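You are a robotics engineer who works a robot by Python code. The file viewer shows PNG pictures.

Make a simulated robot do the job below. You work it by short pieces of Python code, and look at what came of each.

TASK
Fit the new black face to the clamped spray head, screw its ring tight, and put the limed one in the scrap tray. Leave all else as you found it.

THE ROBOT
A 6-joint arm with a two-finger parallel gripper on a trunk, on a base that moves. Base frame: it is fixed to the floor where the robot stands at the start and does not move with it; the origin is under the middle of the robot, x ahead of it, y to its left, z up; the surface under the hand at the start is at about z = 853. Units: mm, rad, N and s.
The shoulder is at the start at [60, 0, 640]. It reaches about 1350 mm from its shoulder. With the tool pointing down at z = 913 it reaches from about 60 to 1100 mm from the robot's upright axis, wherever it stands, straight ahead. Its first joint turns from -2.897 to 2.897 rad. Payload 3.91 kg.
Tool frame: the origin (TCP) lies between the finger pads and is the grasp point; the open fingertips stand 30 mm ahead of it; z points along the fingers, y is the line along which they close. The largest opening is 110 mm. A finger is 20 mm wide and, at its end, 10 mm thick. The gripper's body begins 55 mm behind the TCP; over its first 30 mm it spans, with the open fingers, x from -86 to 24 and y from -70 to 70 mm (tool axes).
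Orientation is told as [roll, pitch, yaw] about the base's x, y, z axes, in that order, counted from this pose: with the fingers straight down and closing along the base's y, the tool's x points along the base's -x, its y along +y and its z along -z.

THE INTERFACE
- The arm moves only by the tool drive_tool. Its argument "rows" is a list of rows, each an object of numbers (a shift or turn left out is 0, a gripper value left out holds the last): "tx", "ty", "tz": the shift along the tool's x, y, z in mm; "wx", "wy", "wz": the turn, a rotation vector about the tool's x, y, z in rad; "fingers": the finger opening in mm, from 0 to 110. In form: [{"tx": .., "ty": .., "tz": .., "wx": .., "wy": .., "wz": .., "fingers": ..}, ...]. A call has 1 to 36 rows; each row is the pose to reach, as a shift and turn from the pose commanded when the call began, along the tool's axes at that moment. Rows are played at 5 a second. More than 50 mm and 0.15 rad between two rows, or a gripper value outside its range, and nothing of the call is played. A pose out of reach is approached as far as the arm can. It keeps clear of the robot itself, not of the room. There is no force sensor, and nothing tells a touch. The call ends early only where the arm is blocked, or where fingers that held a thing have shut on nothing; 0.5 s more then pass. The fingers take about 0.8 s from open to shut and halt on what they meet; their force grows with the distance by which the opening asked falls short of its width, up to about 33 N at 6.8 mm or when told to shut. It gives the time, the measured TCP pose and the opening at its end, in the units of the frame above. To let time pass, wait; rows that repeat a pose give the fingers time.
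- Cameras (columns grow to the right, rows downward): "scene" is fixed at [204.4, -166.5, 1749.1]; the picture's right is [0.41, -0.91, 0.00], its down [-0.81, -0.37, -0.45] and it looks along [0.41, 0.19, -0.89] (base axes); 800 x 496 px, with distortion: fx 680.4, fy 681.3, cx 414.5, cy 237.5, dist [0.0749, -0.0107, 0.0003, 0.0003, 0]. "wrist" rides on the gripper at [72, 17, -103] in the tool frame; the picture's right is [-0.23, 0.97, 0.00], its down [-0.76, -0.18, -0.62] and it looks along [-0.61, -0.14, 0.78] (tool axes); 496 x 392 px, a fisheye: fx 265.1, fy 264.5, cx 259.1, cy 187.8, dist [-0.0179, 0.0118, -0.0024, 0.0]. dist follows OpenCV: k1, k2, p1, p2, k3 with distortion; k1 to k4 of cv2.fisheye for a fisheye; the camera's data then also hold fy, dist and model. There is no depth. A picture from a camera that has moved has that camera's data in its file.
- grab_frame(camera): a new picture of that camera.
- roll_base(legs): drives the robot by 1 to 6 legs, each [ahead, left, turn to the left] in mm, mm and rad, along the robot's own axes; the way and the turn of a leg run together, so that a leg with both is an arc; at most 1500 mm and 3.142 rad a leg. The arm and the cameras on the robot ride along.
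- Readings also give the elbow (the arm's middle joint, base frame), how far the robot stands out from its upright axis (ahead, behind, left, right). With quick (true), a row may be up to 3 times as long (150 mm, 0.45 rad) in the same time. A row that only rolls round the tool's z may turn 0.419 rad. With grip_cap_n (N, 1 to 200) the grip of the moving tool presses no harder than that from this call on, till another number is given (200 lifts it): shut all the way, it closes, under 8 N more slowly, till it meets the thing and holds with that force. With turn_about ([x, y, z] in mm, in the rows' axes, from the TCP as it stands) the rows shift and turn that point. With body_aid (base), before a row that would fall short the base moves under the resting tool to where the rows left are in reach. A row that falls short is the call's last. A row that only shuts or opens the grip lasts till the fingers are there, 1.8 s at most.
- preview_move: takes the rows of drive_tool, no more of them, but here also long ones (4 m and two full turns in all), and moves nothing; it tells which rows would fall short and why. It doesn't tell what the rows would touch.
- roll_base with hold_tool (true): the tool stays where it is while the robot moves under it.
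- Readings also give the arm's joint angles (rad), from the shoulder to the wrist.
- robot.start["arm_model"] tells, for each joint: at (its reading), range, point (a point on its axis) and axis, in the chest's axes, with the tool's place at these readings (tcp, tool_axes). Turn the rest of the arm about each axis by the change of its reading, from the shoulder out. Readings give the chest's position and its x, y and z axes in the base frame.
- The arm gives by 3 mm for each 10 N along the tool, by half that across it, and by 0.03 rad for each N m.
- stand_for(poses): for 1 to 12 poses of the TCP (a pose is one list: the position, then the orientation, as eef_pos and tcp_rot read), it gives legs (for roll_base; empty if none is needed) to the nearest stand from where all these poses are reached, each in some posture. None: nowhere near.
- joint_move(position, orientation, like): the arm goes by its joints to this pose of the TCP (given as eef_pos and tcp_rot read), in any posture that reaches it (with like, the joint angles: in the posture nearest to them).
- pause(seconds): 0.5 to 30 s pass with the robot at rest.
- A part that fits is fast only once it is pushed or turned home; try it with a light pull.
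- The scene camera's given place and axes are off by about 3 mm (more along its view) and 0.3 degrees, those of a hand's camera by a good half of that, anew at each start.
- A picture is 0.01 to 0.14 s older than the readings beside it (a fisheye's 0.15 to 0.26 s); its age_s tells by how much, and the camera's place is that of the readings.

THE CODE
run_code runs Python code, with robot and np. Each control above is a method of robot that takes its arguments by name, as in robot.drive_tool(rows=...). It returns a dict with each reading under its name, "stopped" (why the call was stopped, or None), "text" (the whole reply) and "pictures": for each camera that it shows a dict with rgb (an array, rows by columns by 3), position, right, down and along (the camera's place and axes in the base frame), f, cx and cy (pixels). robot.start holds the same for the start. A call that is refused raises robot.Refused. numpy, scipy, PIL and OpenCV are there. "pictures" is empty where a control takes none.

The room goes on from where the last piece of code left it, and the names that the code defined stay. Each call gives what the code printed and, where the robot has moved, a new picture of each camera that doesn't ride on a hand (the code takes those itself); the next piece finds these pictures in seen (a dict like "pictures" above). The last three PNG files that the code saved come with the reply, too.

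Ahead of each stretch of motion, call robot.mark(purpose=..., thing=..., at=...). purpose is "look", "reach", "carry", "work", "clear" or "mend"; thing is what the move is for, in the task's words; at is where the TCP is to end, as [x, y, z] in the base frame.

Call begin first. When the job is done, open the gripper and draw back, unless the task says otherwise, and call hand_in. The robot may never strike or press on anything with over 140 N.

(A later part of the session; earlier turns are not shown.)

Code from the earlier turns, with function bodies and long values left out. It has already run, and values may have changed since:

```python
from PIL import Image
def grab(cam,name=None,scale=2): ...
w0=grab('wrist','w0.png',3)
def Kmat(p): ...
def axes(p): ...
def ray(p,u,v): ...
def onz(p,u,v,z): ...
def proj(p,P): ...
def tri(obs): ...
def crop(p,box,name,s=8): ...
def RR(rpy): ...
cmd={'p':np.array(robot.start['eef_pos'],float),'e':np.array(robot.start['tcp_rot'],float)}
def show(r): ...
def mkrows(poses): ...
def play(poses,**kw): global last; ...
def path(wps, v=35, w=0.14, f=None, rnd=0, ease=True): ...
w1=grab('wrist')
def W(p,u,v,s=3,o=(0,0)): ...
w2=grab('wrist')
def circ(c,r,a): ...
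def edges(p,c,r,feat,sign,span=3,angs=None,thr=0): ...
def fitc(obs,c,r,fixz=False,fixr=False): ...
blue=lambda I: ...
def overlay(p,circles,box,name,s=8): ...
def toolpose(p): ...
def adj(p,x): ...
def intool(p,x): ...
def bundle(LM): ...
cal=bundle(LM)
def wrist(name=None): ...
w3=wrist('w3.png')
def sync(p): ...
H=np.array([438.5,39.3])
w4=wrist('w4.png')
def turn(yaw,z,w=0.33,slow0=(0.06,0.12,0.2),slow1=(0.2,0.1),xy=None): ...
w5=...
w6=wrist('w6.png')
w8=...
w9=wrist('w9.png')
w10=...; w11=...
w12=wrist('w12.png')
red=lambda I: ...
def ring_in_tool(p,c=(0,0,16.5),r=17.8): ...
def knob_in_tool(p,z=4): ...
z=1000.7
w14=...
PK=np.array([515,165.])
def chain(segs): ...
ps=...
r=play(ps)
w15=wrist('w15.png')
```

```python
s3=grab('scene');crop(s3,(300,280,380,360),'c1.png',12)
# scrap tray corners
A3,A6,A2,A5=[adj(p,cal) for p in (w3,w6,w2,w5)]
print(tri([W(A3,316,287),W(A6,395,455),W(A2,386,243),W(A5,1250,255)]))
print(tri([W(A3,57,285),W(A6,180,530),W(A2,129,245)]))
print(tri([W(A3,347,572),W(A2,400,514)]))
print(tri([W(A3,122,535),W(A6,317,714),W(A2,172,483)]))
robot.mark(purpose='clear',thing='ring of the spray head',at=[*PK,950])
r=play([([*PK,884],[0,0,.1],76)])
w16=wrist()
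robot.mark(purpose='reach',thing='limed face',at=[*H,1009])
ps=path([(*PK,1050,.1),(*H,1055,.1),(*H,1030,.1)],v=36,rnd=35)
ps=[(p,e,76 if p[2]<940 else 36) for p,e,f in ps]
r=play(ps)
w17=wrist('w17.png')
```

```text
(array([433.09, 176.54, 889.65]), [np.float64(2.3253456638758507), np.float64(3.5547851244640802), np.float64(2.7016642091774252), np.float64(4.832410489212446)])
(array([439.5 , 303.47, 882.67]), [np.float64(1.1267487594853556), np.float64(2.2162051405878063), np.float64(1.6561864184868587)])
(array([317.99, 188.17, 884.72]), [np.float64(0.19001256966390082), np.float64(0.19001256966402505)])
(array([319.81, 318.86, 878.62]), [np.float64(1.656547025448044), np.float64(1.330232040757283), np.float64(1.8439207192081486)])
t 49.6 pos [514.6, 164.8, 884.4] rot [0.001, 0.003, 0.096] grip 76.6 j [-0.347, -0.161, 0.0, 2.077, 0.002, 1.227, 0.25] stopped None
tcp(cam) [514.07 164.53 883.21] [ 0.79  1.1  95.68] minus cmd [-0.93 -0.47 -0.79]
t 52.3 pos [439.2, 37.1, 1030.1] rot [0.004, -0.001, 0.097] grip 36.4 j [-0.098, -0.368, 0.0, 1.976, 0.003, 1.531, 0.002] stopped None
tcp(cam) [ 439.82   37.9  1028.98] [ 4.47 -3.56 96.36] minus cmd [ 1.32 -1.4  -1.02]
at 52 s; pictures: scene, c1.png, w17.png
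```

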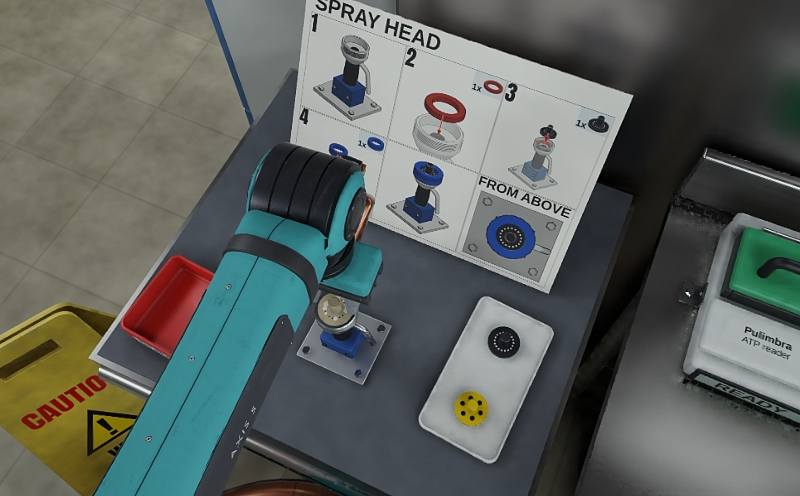

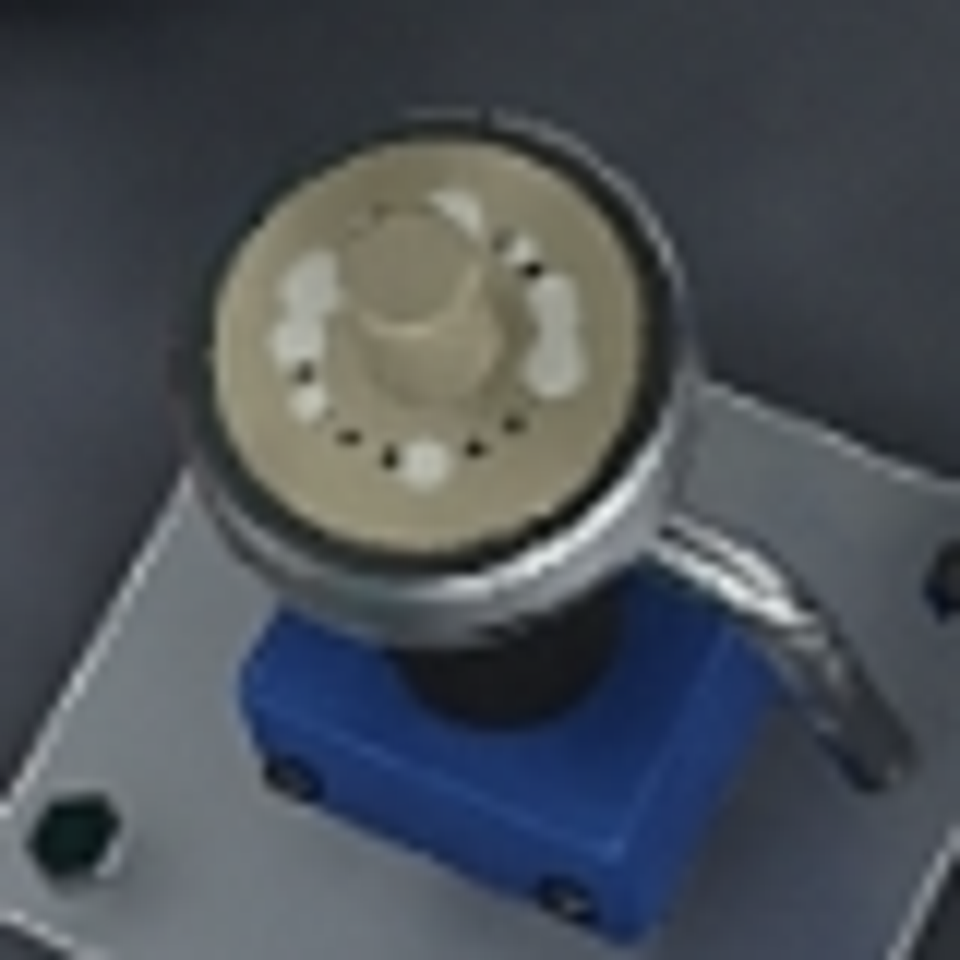

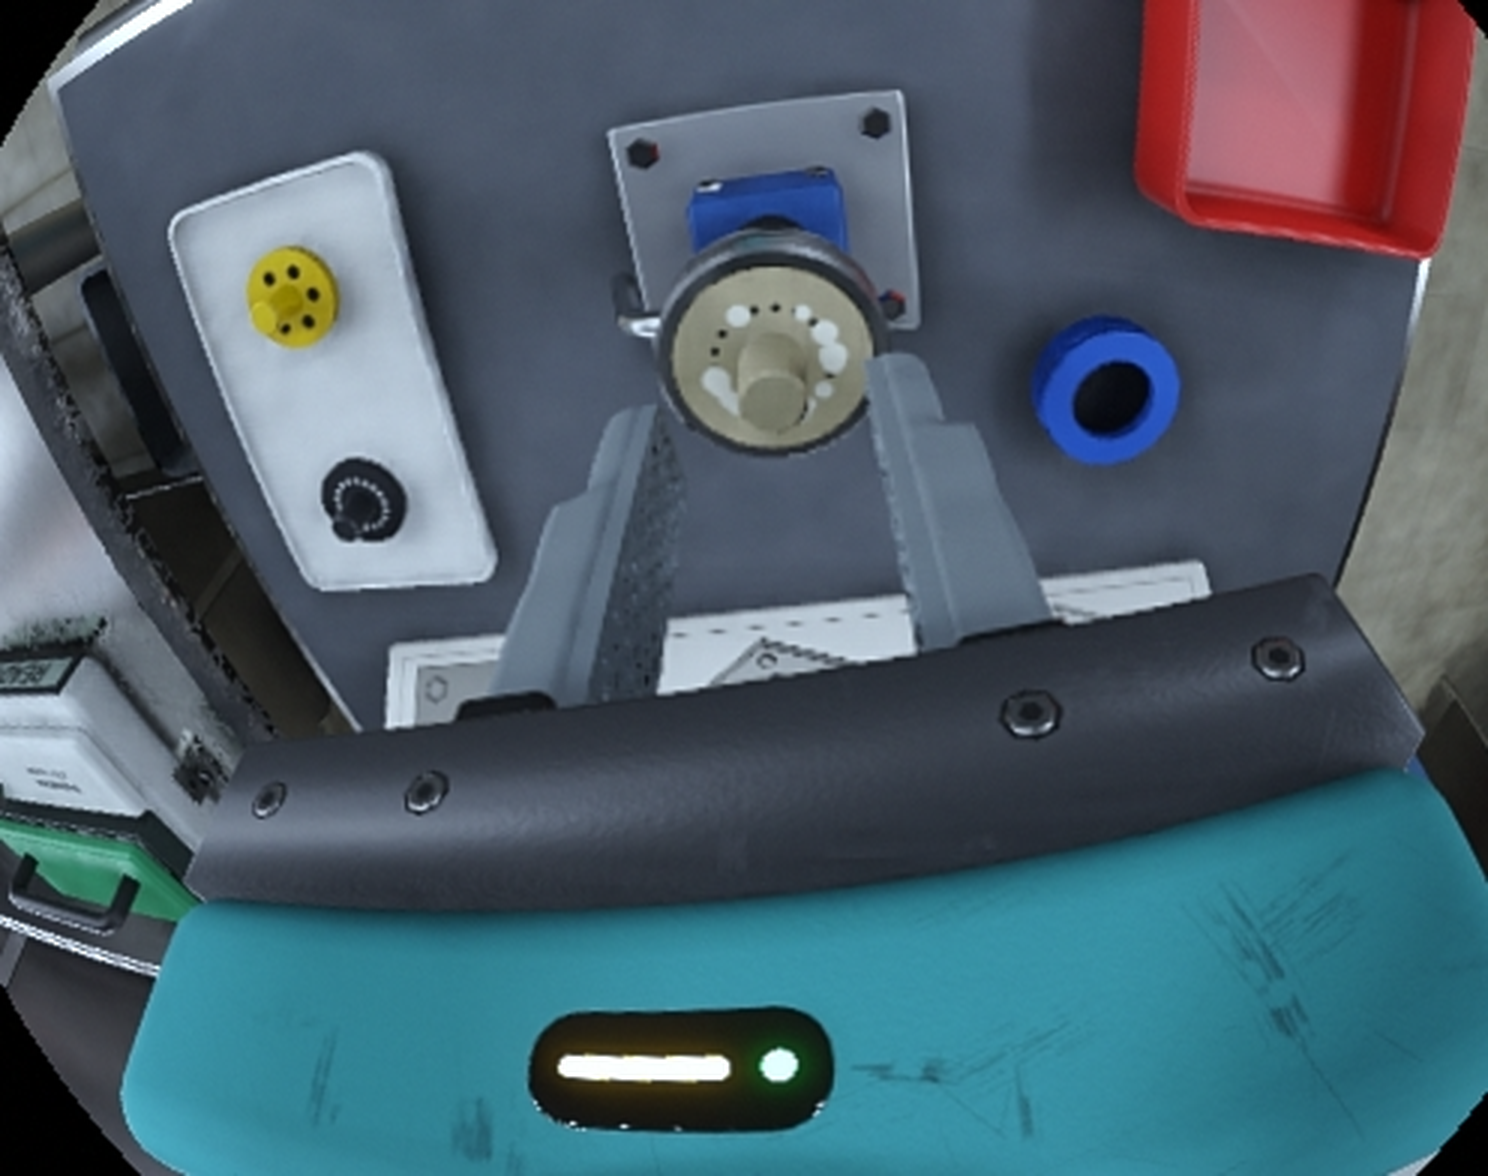

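```python
a=adj(w17,cal)
print('face',fitc([(a,edges(a,[*H,975.5],21.5,red,-1,span=2.5))],[*H,975.5],21.5,fixz=True))
print('knob',onz(a,772/3-.5,401/3-.5,993))
robot.mark(purpose='reach',thing='limed face',at=[*H,1009.5])
H=np.array([438.5,39.6])
ps=path([(*H,1009.5,.1)],v=11,f=28)
r=play(ps+[(ps[-1][0],ps[-1][1],0)])
w18=wrist('w18.png')
q=intool(w18,cal);print(fitc([(q,edges(q,[0,0,34],21.5,red,-1,span=3,angs=np.r_[np.linspace(-1,1.2,16),np.linspace(2.9,3.6,8)]))],[0,0,34],21.5,fixz=True))
```

```text
face (array([437.49,  39.79, 975.5 ,  21.13]), np.float64(0.09855652033671447))
knob [437.88  39.54 993.  ]
t 54.1 pos [437.7, 37.7, 1008.8] rot [0.008, 0.0, 0.096] grip 12.7 j [-0.096, -0.37, 0.0, 2.014, 0.007, 1.496, 0.0] stopped None
tcp(cam) [ 438.11   38.28 1008.07] [ 7.23  0.12 95.42] minus cmd [-0.39 -1.32 -1.43]
(array([-0.76,  1.1 , 33.4 , 21.68]), np.float64(0.2052585390650119))
at 54 s; pictures: scene, w18.png
```

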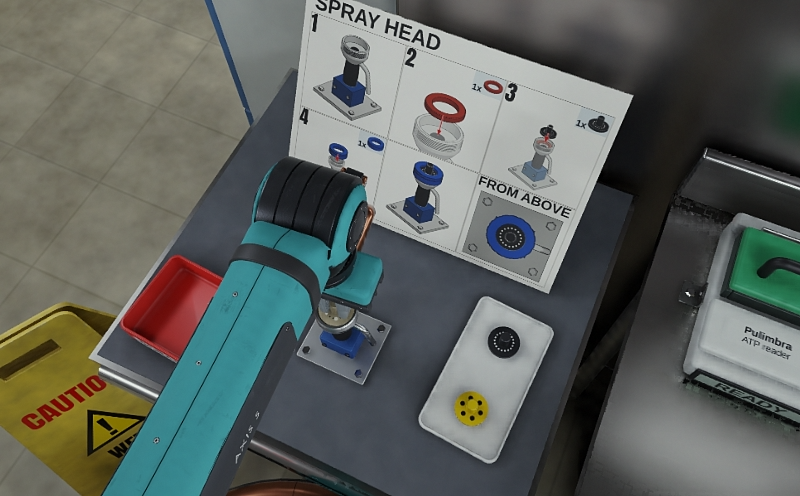

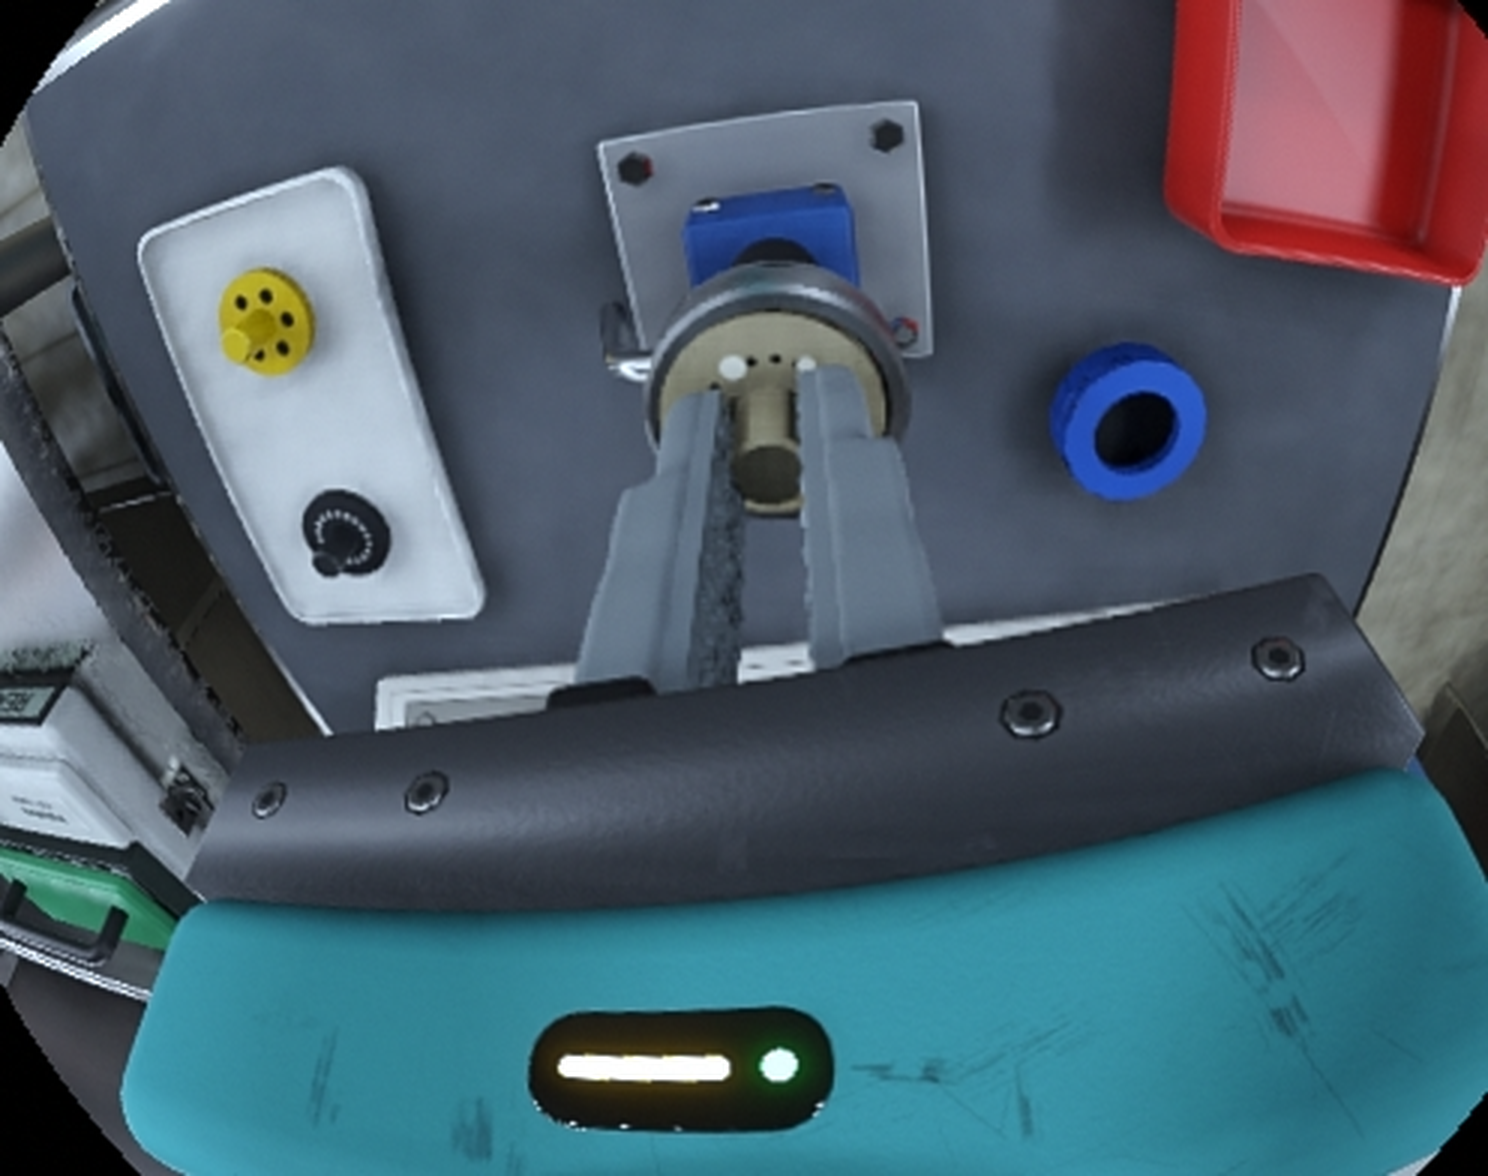

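```python
TR=np.array([379,245.])
robot.mark(purpose='carry',thing='limed face',at=[*TR,895])
r=play(chain([([(*H,1019,.1)],dict(v=5,ease=False)),([(*H,1050,.1)],dict(v=16,ease=False))]))
w19=wrist('w19.png');s4=grab('scene');crop(s4,(300,270,380,350),'c1.png',10)
```

```text
t 55.4 pos [438.6, 36.5, 1049.1] rot [0.003, -0.001, 0.097] grip 12.6 j [-0.096, -0.365, 0.0, 1.939, 0.003, 1.566, 0.0] stopped None
tcp(cam) [ 439.53   37.77 1048.25] [ 4.38 -1.71 96.39] minus cmd [ 1.03 -1.83 -1.75]
at 55 s; pictures: scene, w19.png, c1.png
```

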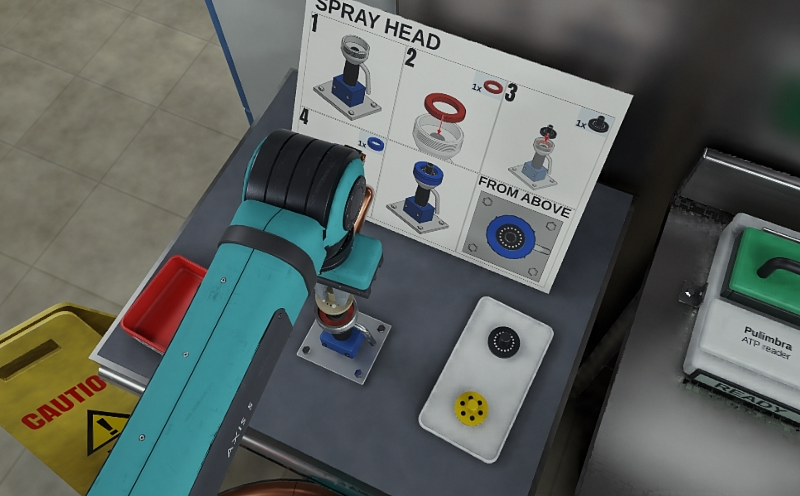

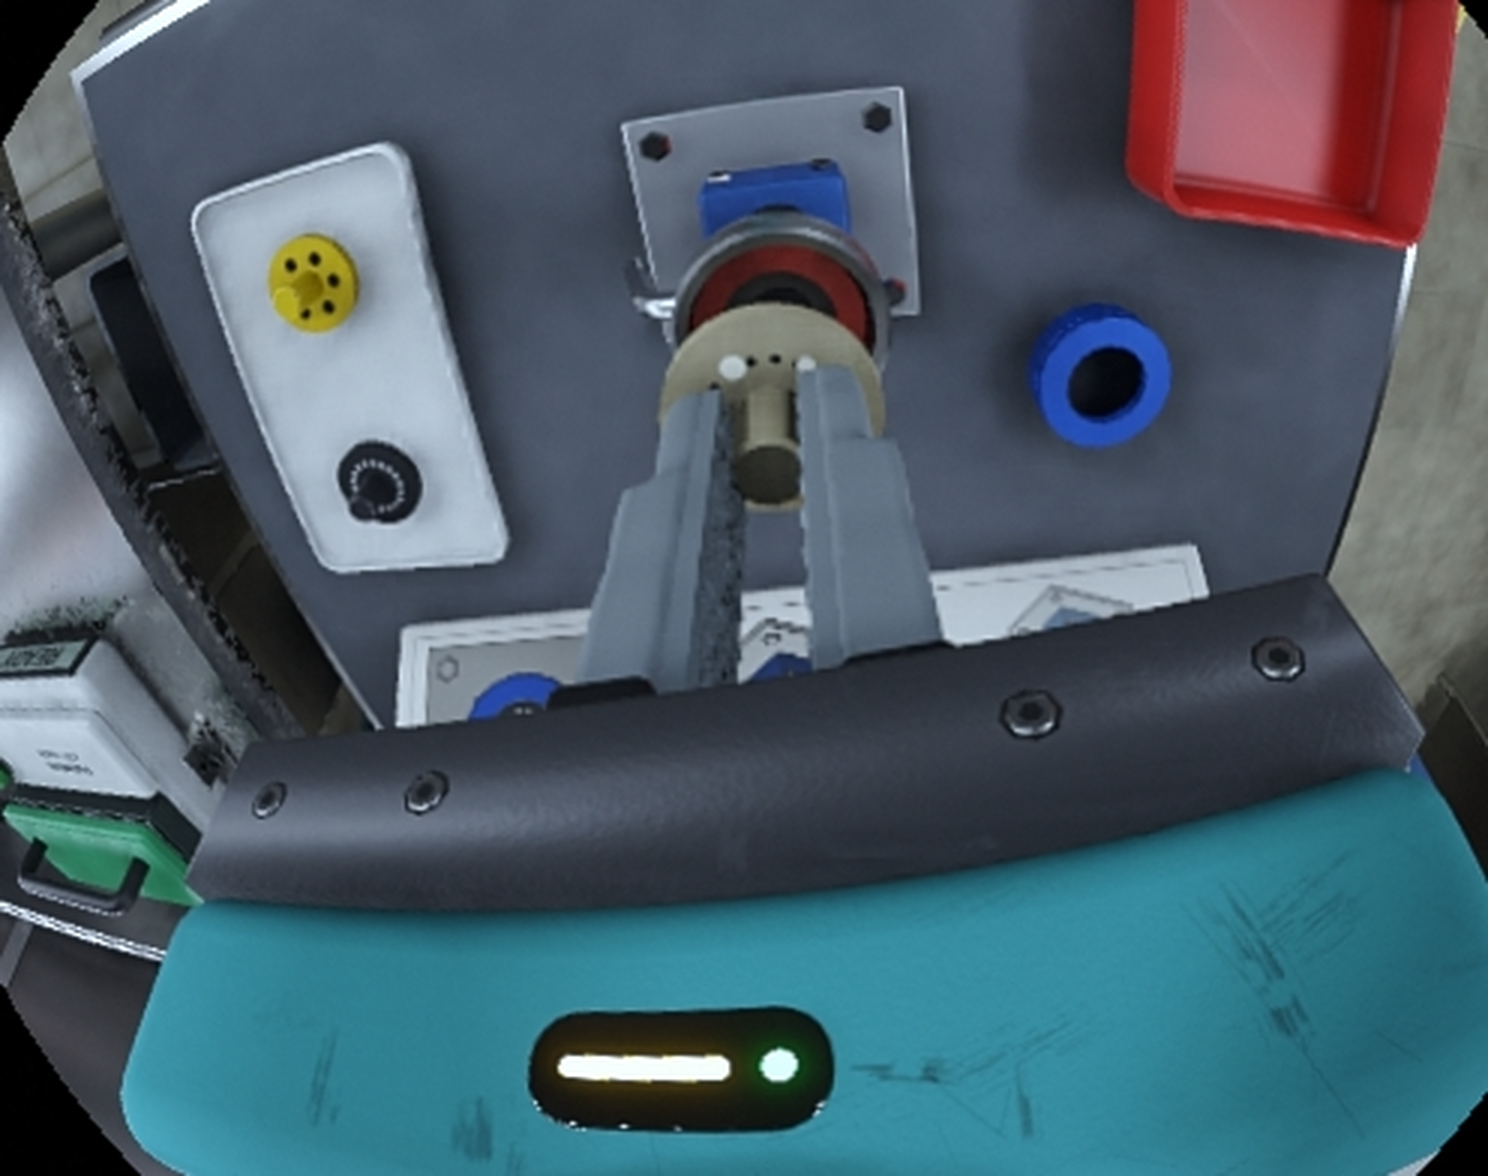

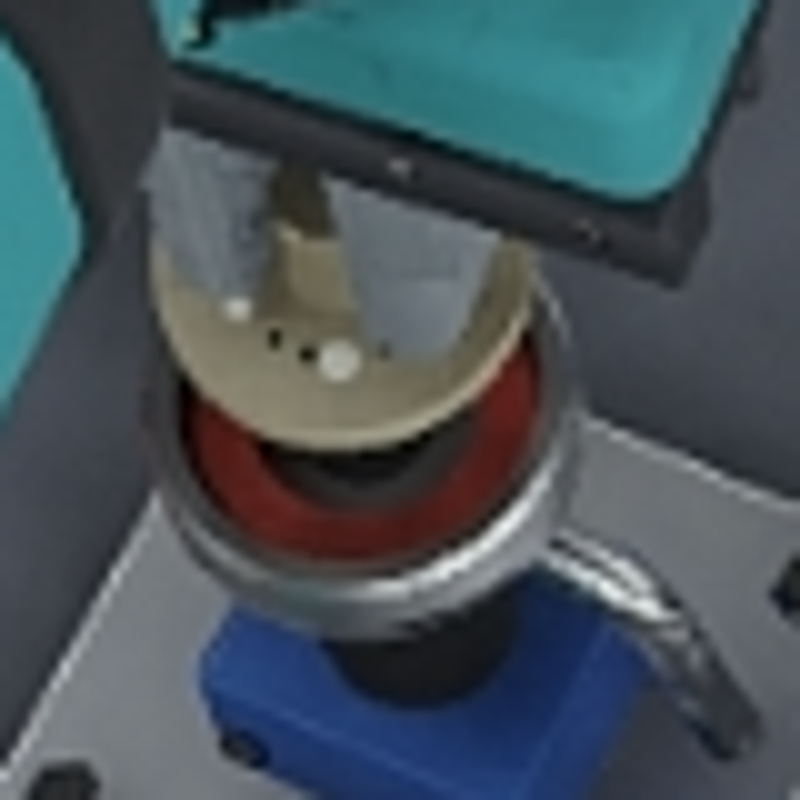

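```python
robot.mark(purpose='carry',thing='limed face',at=[*TR,893])
r=play(chain([([(*TR,1040,.1),(*TR,905,.1)],dict(v=36,rnd=70)),([(*TR,893,.1)],dict(v=6,ease=False))]))
w20=wrist('w20.png');s5=grab('scene');crop(s5,(300,270,380,350),'c1.png',10)
# black face from stored views
dark=lambda I:I.sum(2)
obs=[W(adj(w17,cal),362,503),W(adj(w19,cal),378,485),W(adj(w18,cal),343,536),W(adj(w3,cal),1367,153),W(adj(w4,cal),1378,159),W(adj(w2,cal),645,362,8,(360,0)),W(adj(w1,cal),875,556),W(adj(w0,cal),334,58)]
print(tri(obs))
print(tri([W(adj(w17,cal),345,527),W(adj(w18,cal),325,562),W(adj(w3,cal),1402,167),W(adj(w4,cal),1413,174),W(adj(w2,cal),722,390,8,(360,0))]))
```

```text
t 58.4 pos [378.6, 243.5, 895.7] rot [0.0, -0.001, 0.096] grip 12.6 j [-0.656, -0.312, 0.0, 2.18, -0.002, 1.271, 0.56] stopped None
tcp(cam) [378.16 243.99 896.81] [ 0.64 -4.42 97.34] minus cmd [-0.84 -1.01  3.81]
(array([ 523.01, -157.02,  862.15]), [np.float64(0.3661819140350884), np.float64(1.7795404517021944), np.float64(0.9184522318396995), np.float64(0.9856507363422833), np.float64(0.5662179720376302), np.float64(0.2375615214093805), np.float64(1.0166925237728344), np.float64(0.527805863472071)])
(array([ 522.97, -159.  ,  879.28]), [np.float64(0.5932695497591001), np.float64(0.405847559609692), np.float64(0.6679207568203475), np.float64(0.9481291734830981), np.float64(0.33682873083020104)])
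at 58 s; pictures: scene, w20.png, c1.png
```

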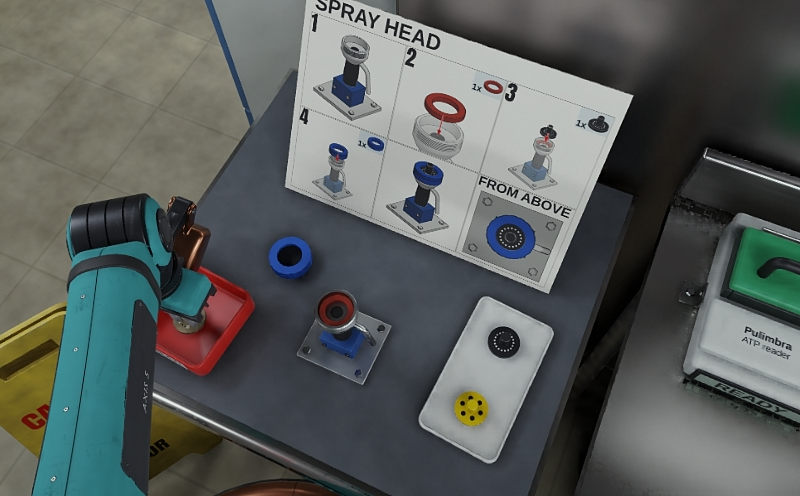

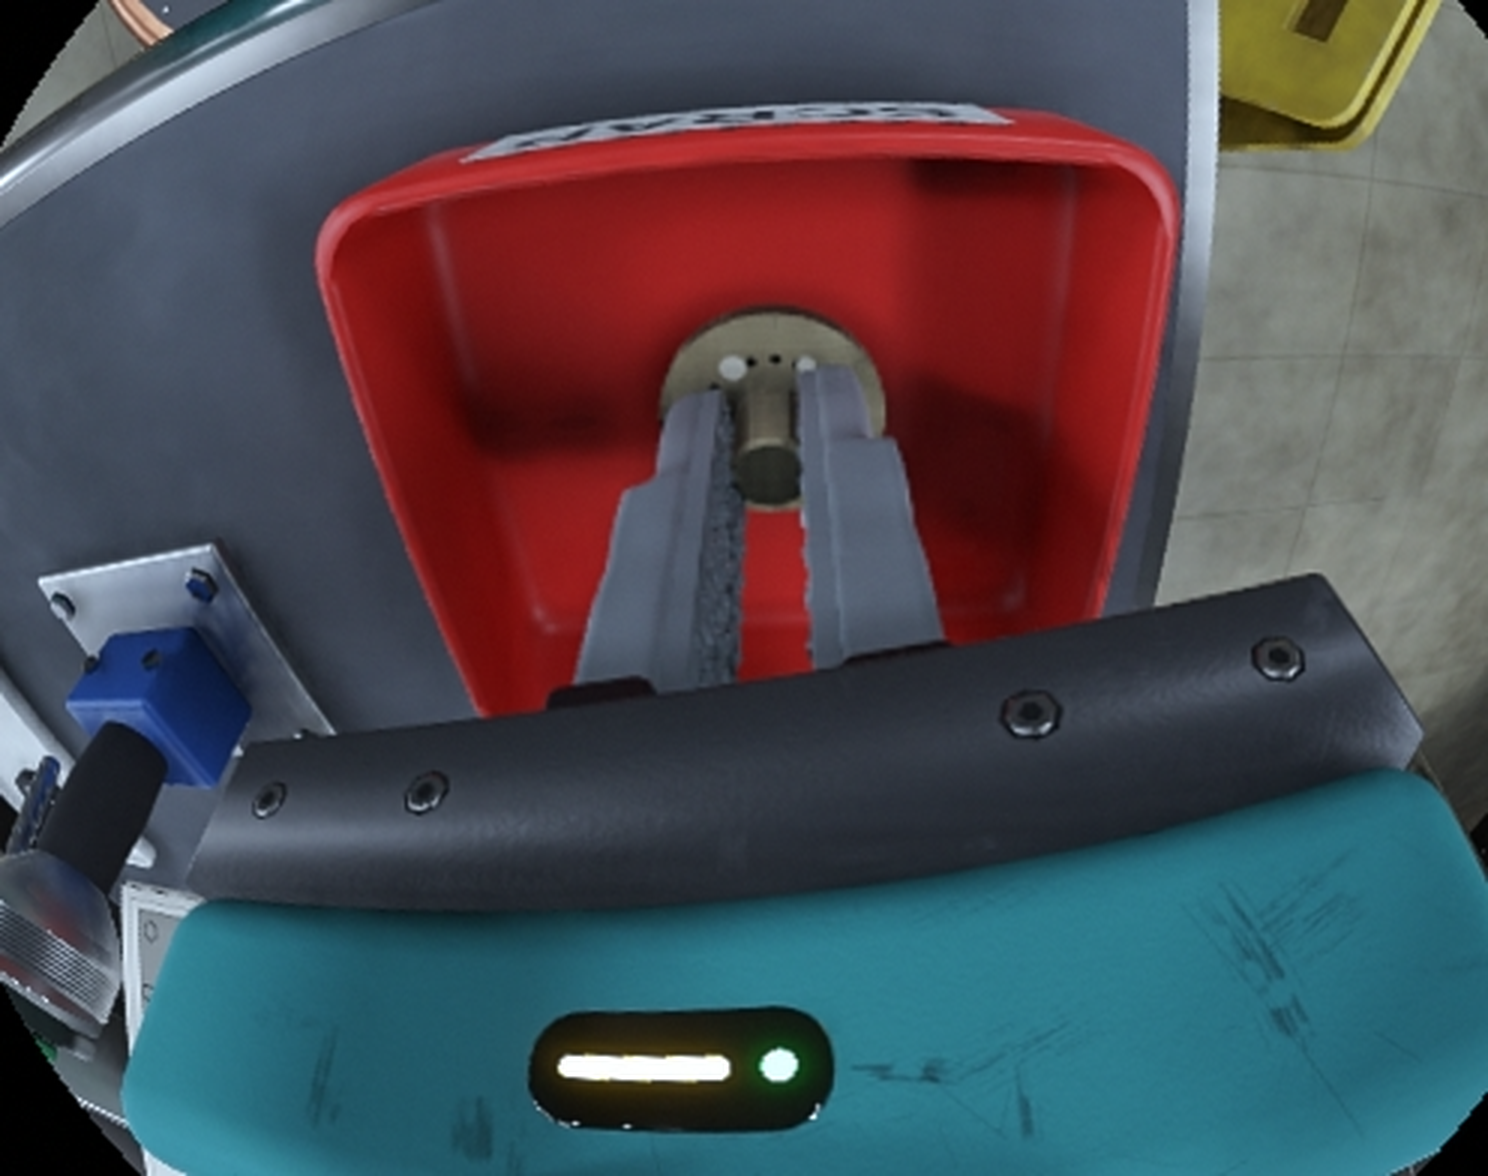

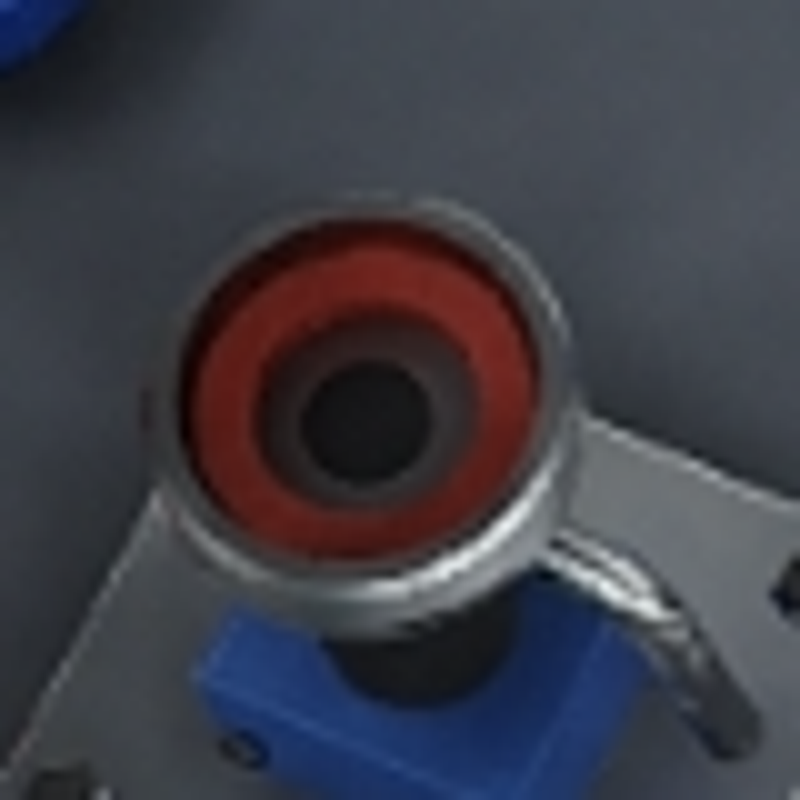

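```python
BK=np.array([523,-157.3])
robot.mark(purpose='clear',thing='limed face',at=[*TR,960])
r=play([([*TR,895],[0,0,.1],36)])
robot.mark(purpose='reach',thing='new black face',at=[*BK,896])
ps=path([(*TR,1045,.1),(*BK,1045,.1),(*BK,920,.1)],v=42,rnd=75)
print(np.array([p for p,_,_ in ps]))
if r['grip_width']>30:
    r=play(ps)
    w21=wrist('w21.png')
```

```text
t 59.3 pos [377.5, 245.3, 895.2] rot [0.0, -0.001, 0.096] grip 36.6 j [-0.658, -0.309, 0.0, 2.18, 0.0, 1.269, 0.56] stopped None
[[ 379.    245.    910.81]
 [ 379.    245.    942.42]
 [ 379.19  244.47  981.93]
 [ 383.35  232.84 1018.96]
 [ 394.08  202.88 1040.91]
 [ 407.26  166.04 1045.  ]
 [ 420.58  128.84 1045.  ]
 [ 433.9    91.63 1045.  ]
 [ 447.22   54.42 1045.  ]
 [ 460.53   17.21 1045.  ]
 [ 473.85  -19.99 1045.  ]
 [ 487.17  -57.2  1045.  ]
 [ 500.49  -94.4  1044.67]
 [ 513.35 -130.33 1035.74]
 [ 521.76 -153.84 1006.55]
 [ 523.   -157.3   967.42]
 [ 523.   -157.3   935.81]
 [ 523.   -157.3   920.  ]]
t 63.4 pos [520.9, -160.4, 918.4] rot [0.001, -0.001, 0.096] grip 36.6 j [0.335, -0.166, 0.0, 2.018, 0.002, 1.288, -0.433] stopped None
tcp(cam) [ 522.07 -159.96  918.74] [ 2.07 -3.78 96.15] minus cmd [-0.93 -2.66 -1.26]
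at 63 s; pictures: scene, w21.png
```

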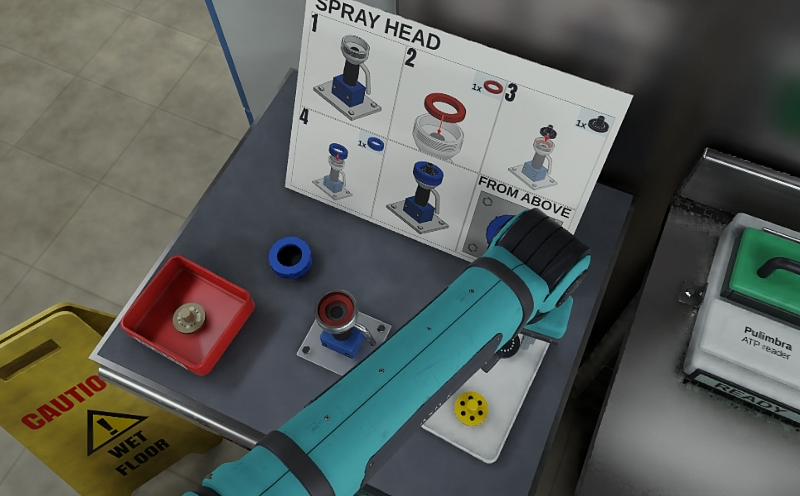

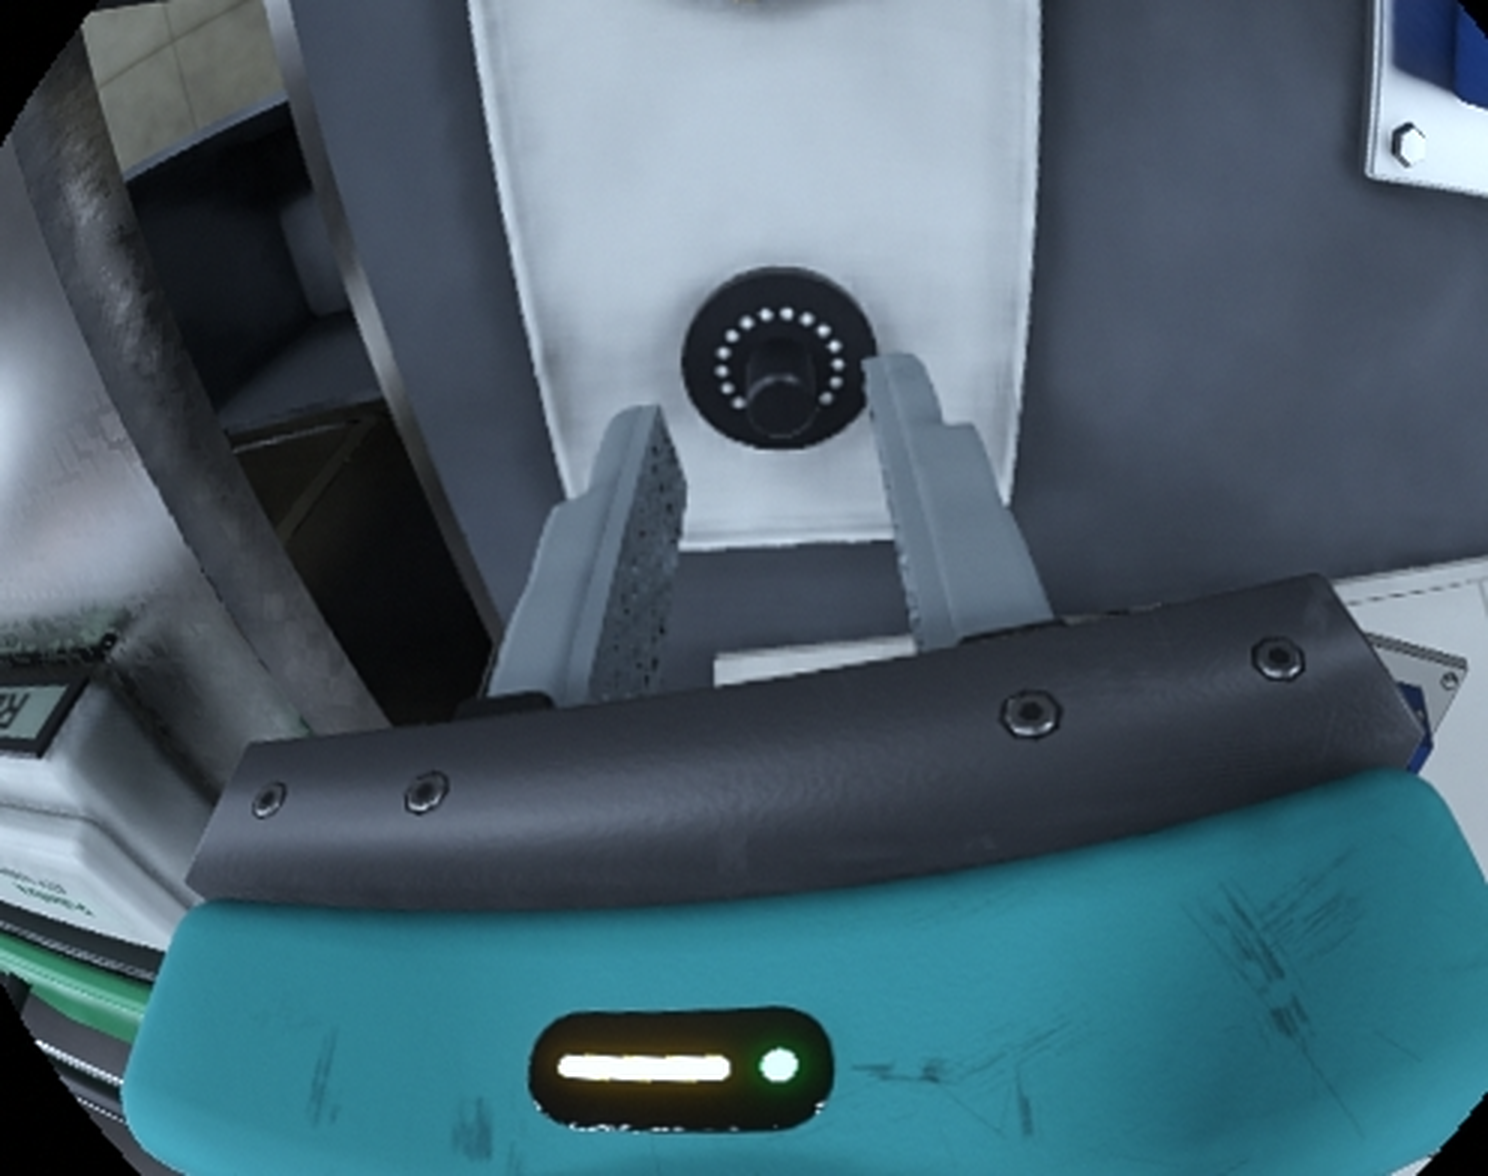

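```python
a=adj(w21,cal)
for z in (859,861,863):
    E=edges(a,[*BK,z],21.3,dark,1,span=3,angs=np.r_[np.linspace(-1.7,1.1,30)])
    print(z,fitc([(a,E)],[*BK,z],21.3,fixz=True))
print(onz(a,780/3-.5,406/3-.5,879))
dots=[(739,403),(727,388),(722,371),(723,353),(732,336),(747,323),(767,315),(787,314),(807,319),(824,330),(835,346),(838,365),(836,382),(826,398)]
print(fitc([(a,np.array(dots)/3-.5)],[*BK,861.5],13,fixz=True))
```

```text
859 (array([ 524.07, -157.31,  859.  ,   21.56]), np.float64(0.12479362475564848))
861 (array([ 523.18, -157.19,  861.  ,   21.25]), np.float64(0.12176220080716682))
863 (array([ 522.13, -157.06,  863.  ,   21.09]), np.float64(0.12959829110730503))
[ 523.37 -157.26  879.  ]
(array([ 522.99, -157.06,  861.49,   12.64]), np.float64(0.05453053938122299))
at 63 s; pictures: none, as the robot has not moved
```

```python
G=np.array([523.7,-155.3])
robot.mark(purpose='reach',thing='new black face',at=[523.2,-157.2,895])
ps=path([(*G,896.3,.1)],v=11,f=28)
r=play(ps+[(ps[-1][0],ps[-1][1],0)])
w22=wrist('w22.png')
```

```text
t 65.2 pos [522.7, -158.3, 896.5] rot [0.001, 0.001, 0.096] grip 12.3 j [0.33, -0.155, 0.0, 2.051, 0.002, 1.246, -0.428] stopped None
tcp(cam) [ 523.33 -157.99  896.94] [ 2.11 -2.49 95.86] minus cmd [-0.37 -2.69  0.64]
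at 65 s; pictures: scene, w22.png
```

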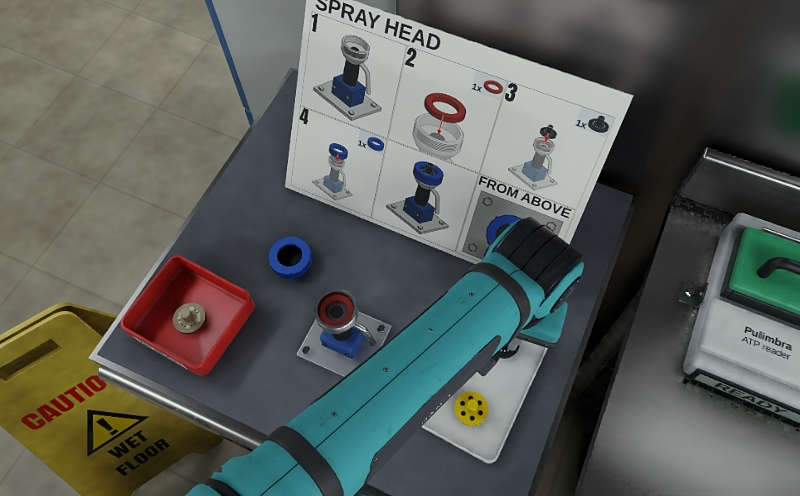

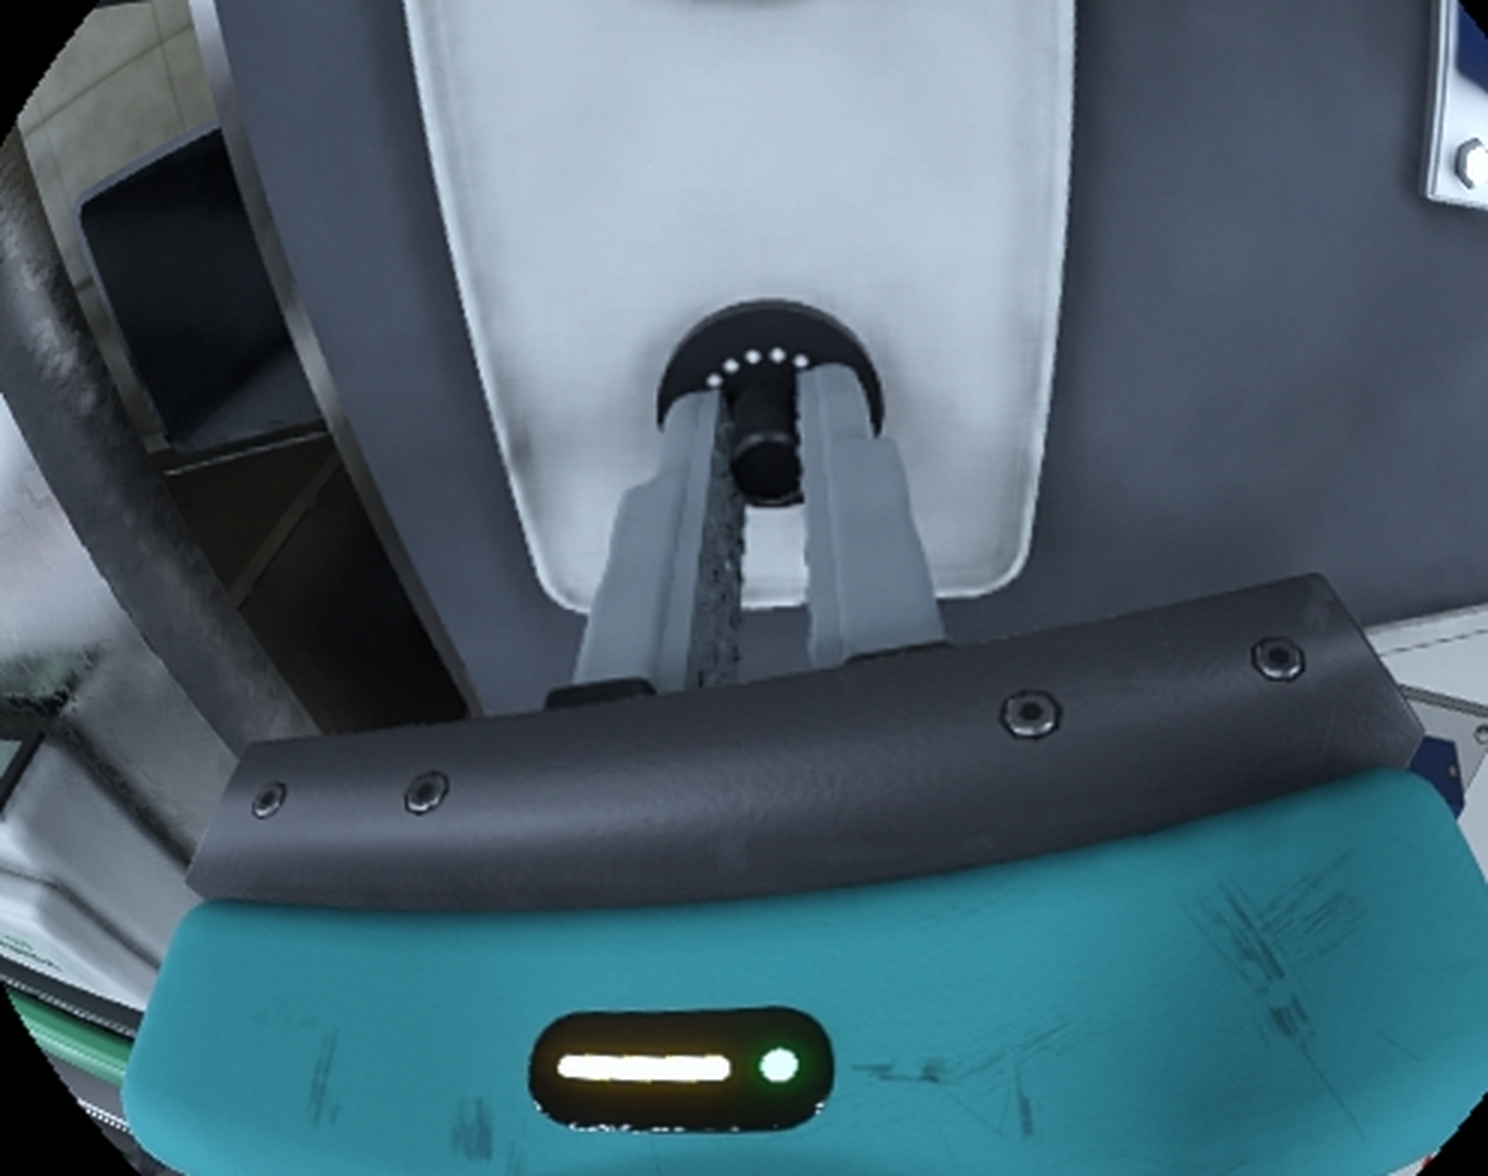

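```python
robot.mark(purpose='carry',thing='new black face',at=[*H,1010])
ps=path([(*G,1060,.1),(*H,1060,.1),(*H,1021,.1)],v=36,rnd=70)
print(np.array([p for p,_,_ in ps]))
r=play(ps)
w23=wrist('w23.png')
ims=[Image.fromarray(p['rgb']).crop((205,70,315,180)).resize((880,880),Image.BICUBIC) for p in (w18,w23)]
Image.fromarray(np.clip(np.hstack(ims)*1.4,0,255).astype(np.uint8)).save('c1.png')
```

```text
[[ 523.7  -155.3   909.52]
 [ 523.7  -155.3   935.96]
 [ 523.7  -155.3   969.  ]
 [ 523.47 -154.77 1002.04]
 [ 519.54 -145.79 1033.28]
 [ 509.54 -122.9  1054.01]
 [ 496.6   -93.3  1059.89]
 [ 483.36  -63.02 1060.  ]
 [ 470.12  -32.74 1060.  ]
 [ 456.89   -2.47 1059.28]
 [ 443.88   27.29 1053.78]
 [ 438.5    39.6  1034.22]
 [ 438.5    39.6  1021.  ]]
t 68.3 pos [440.1, 38.6, 1020.9] rot [0.0, 0.002, 0.093] grip 12.3 j [-0.099, -0.367, 0.0, 1.99, 0.002, 1.518, 0.003] stopped None
tcp(cam) [ 439.56   38.91 1020.04] [ 4.18 -0.21 94.64] minus cmd [ 1.06 -0.69 -0.96]
at 68 s; pictures: scene, w23.png, c1.png
```

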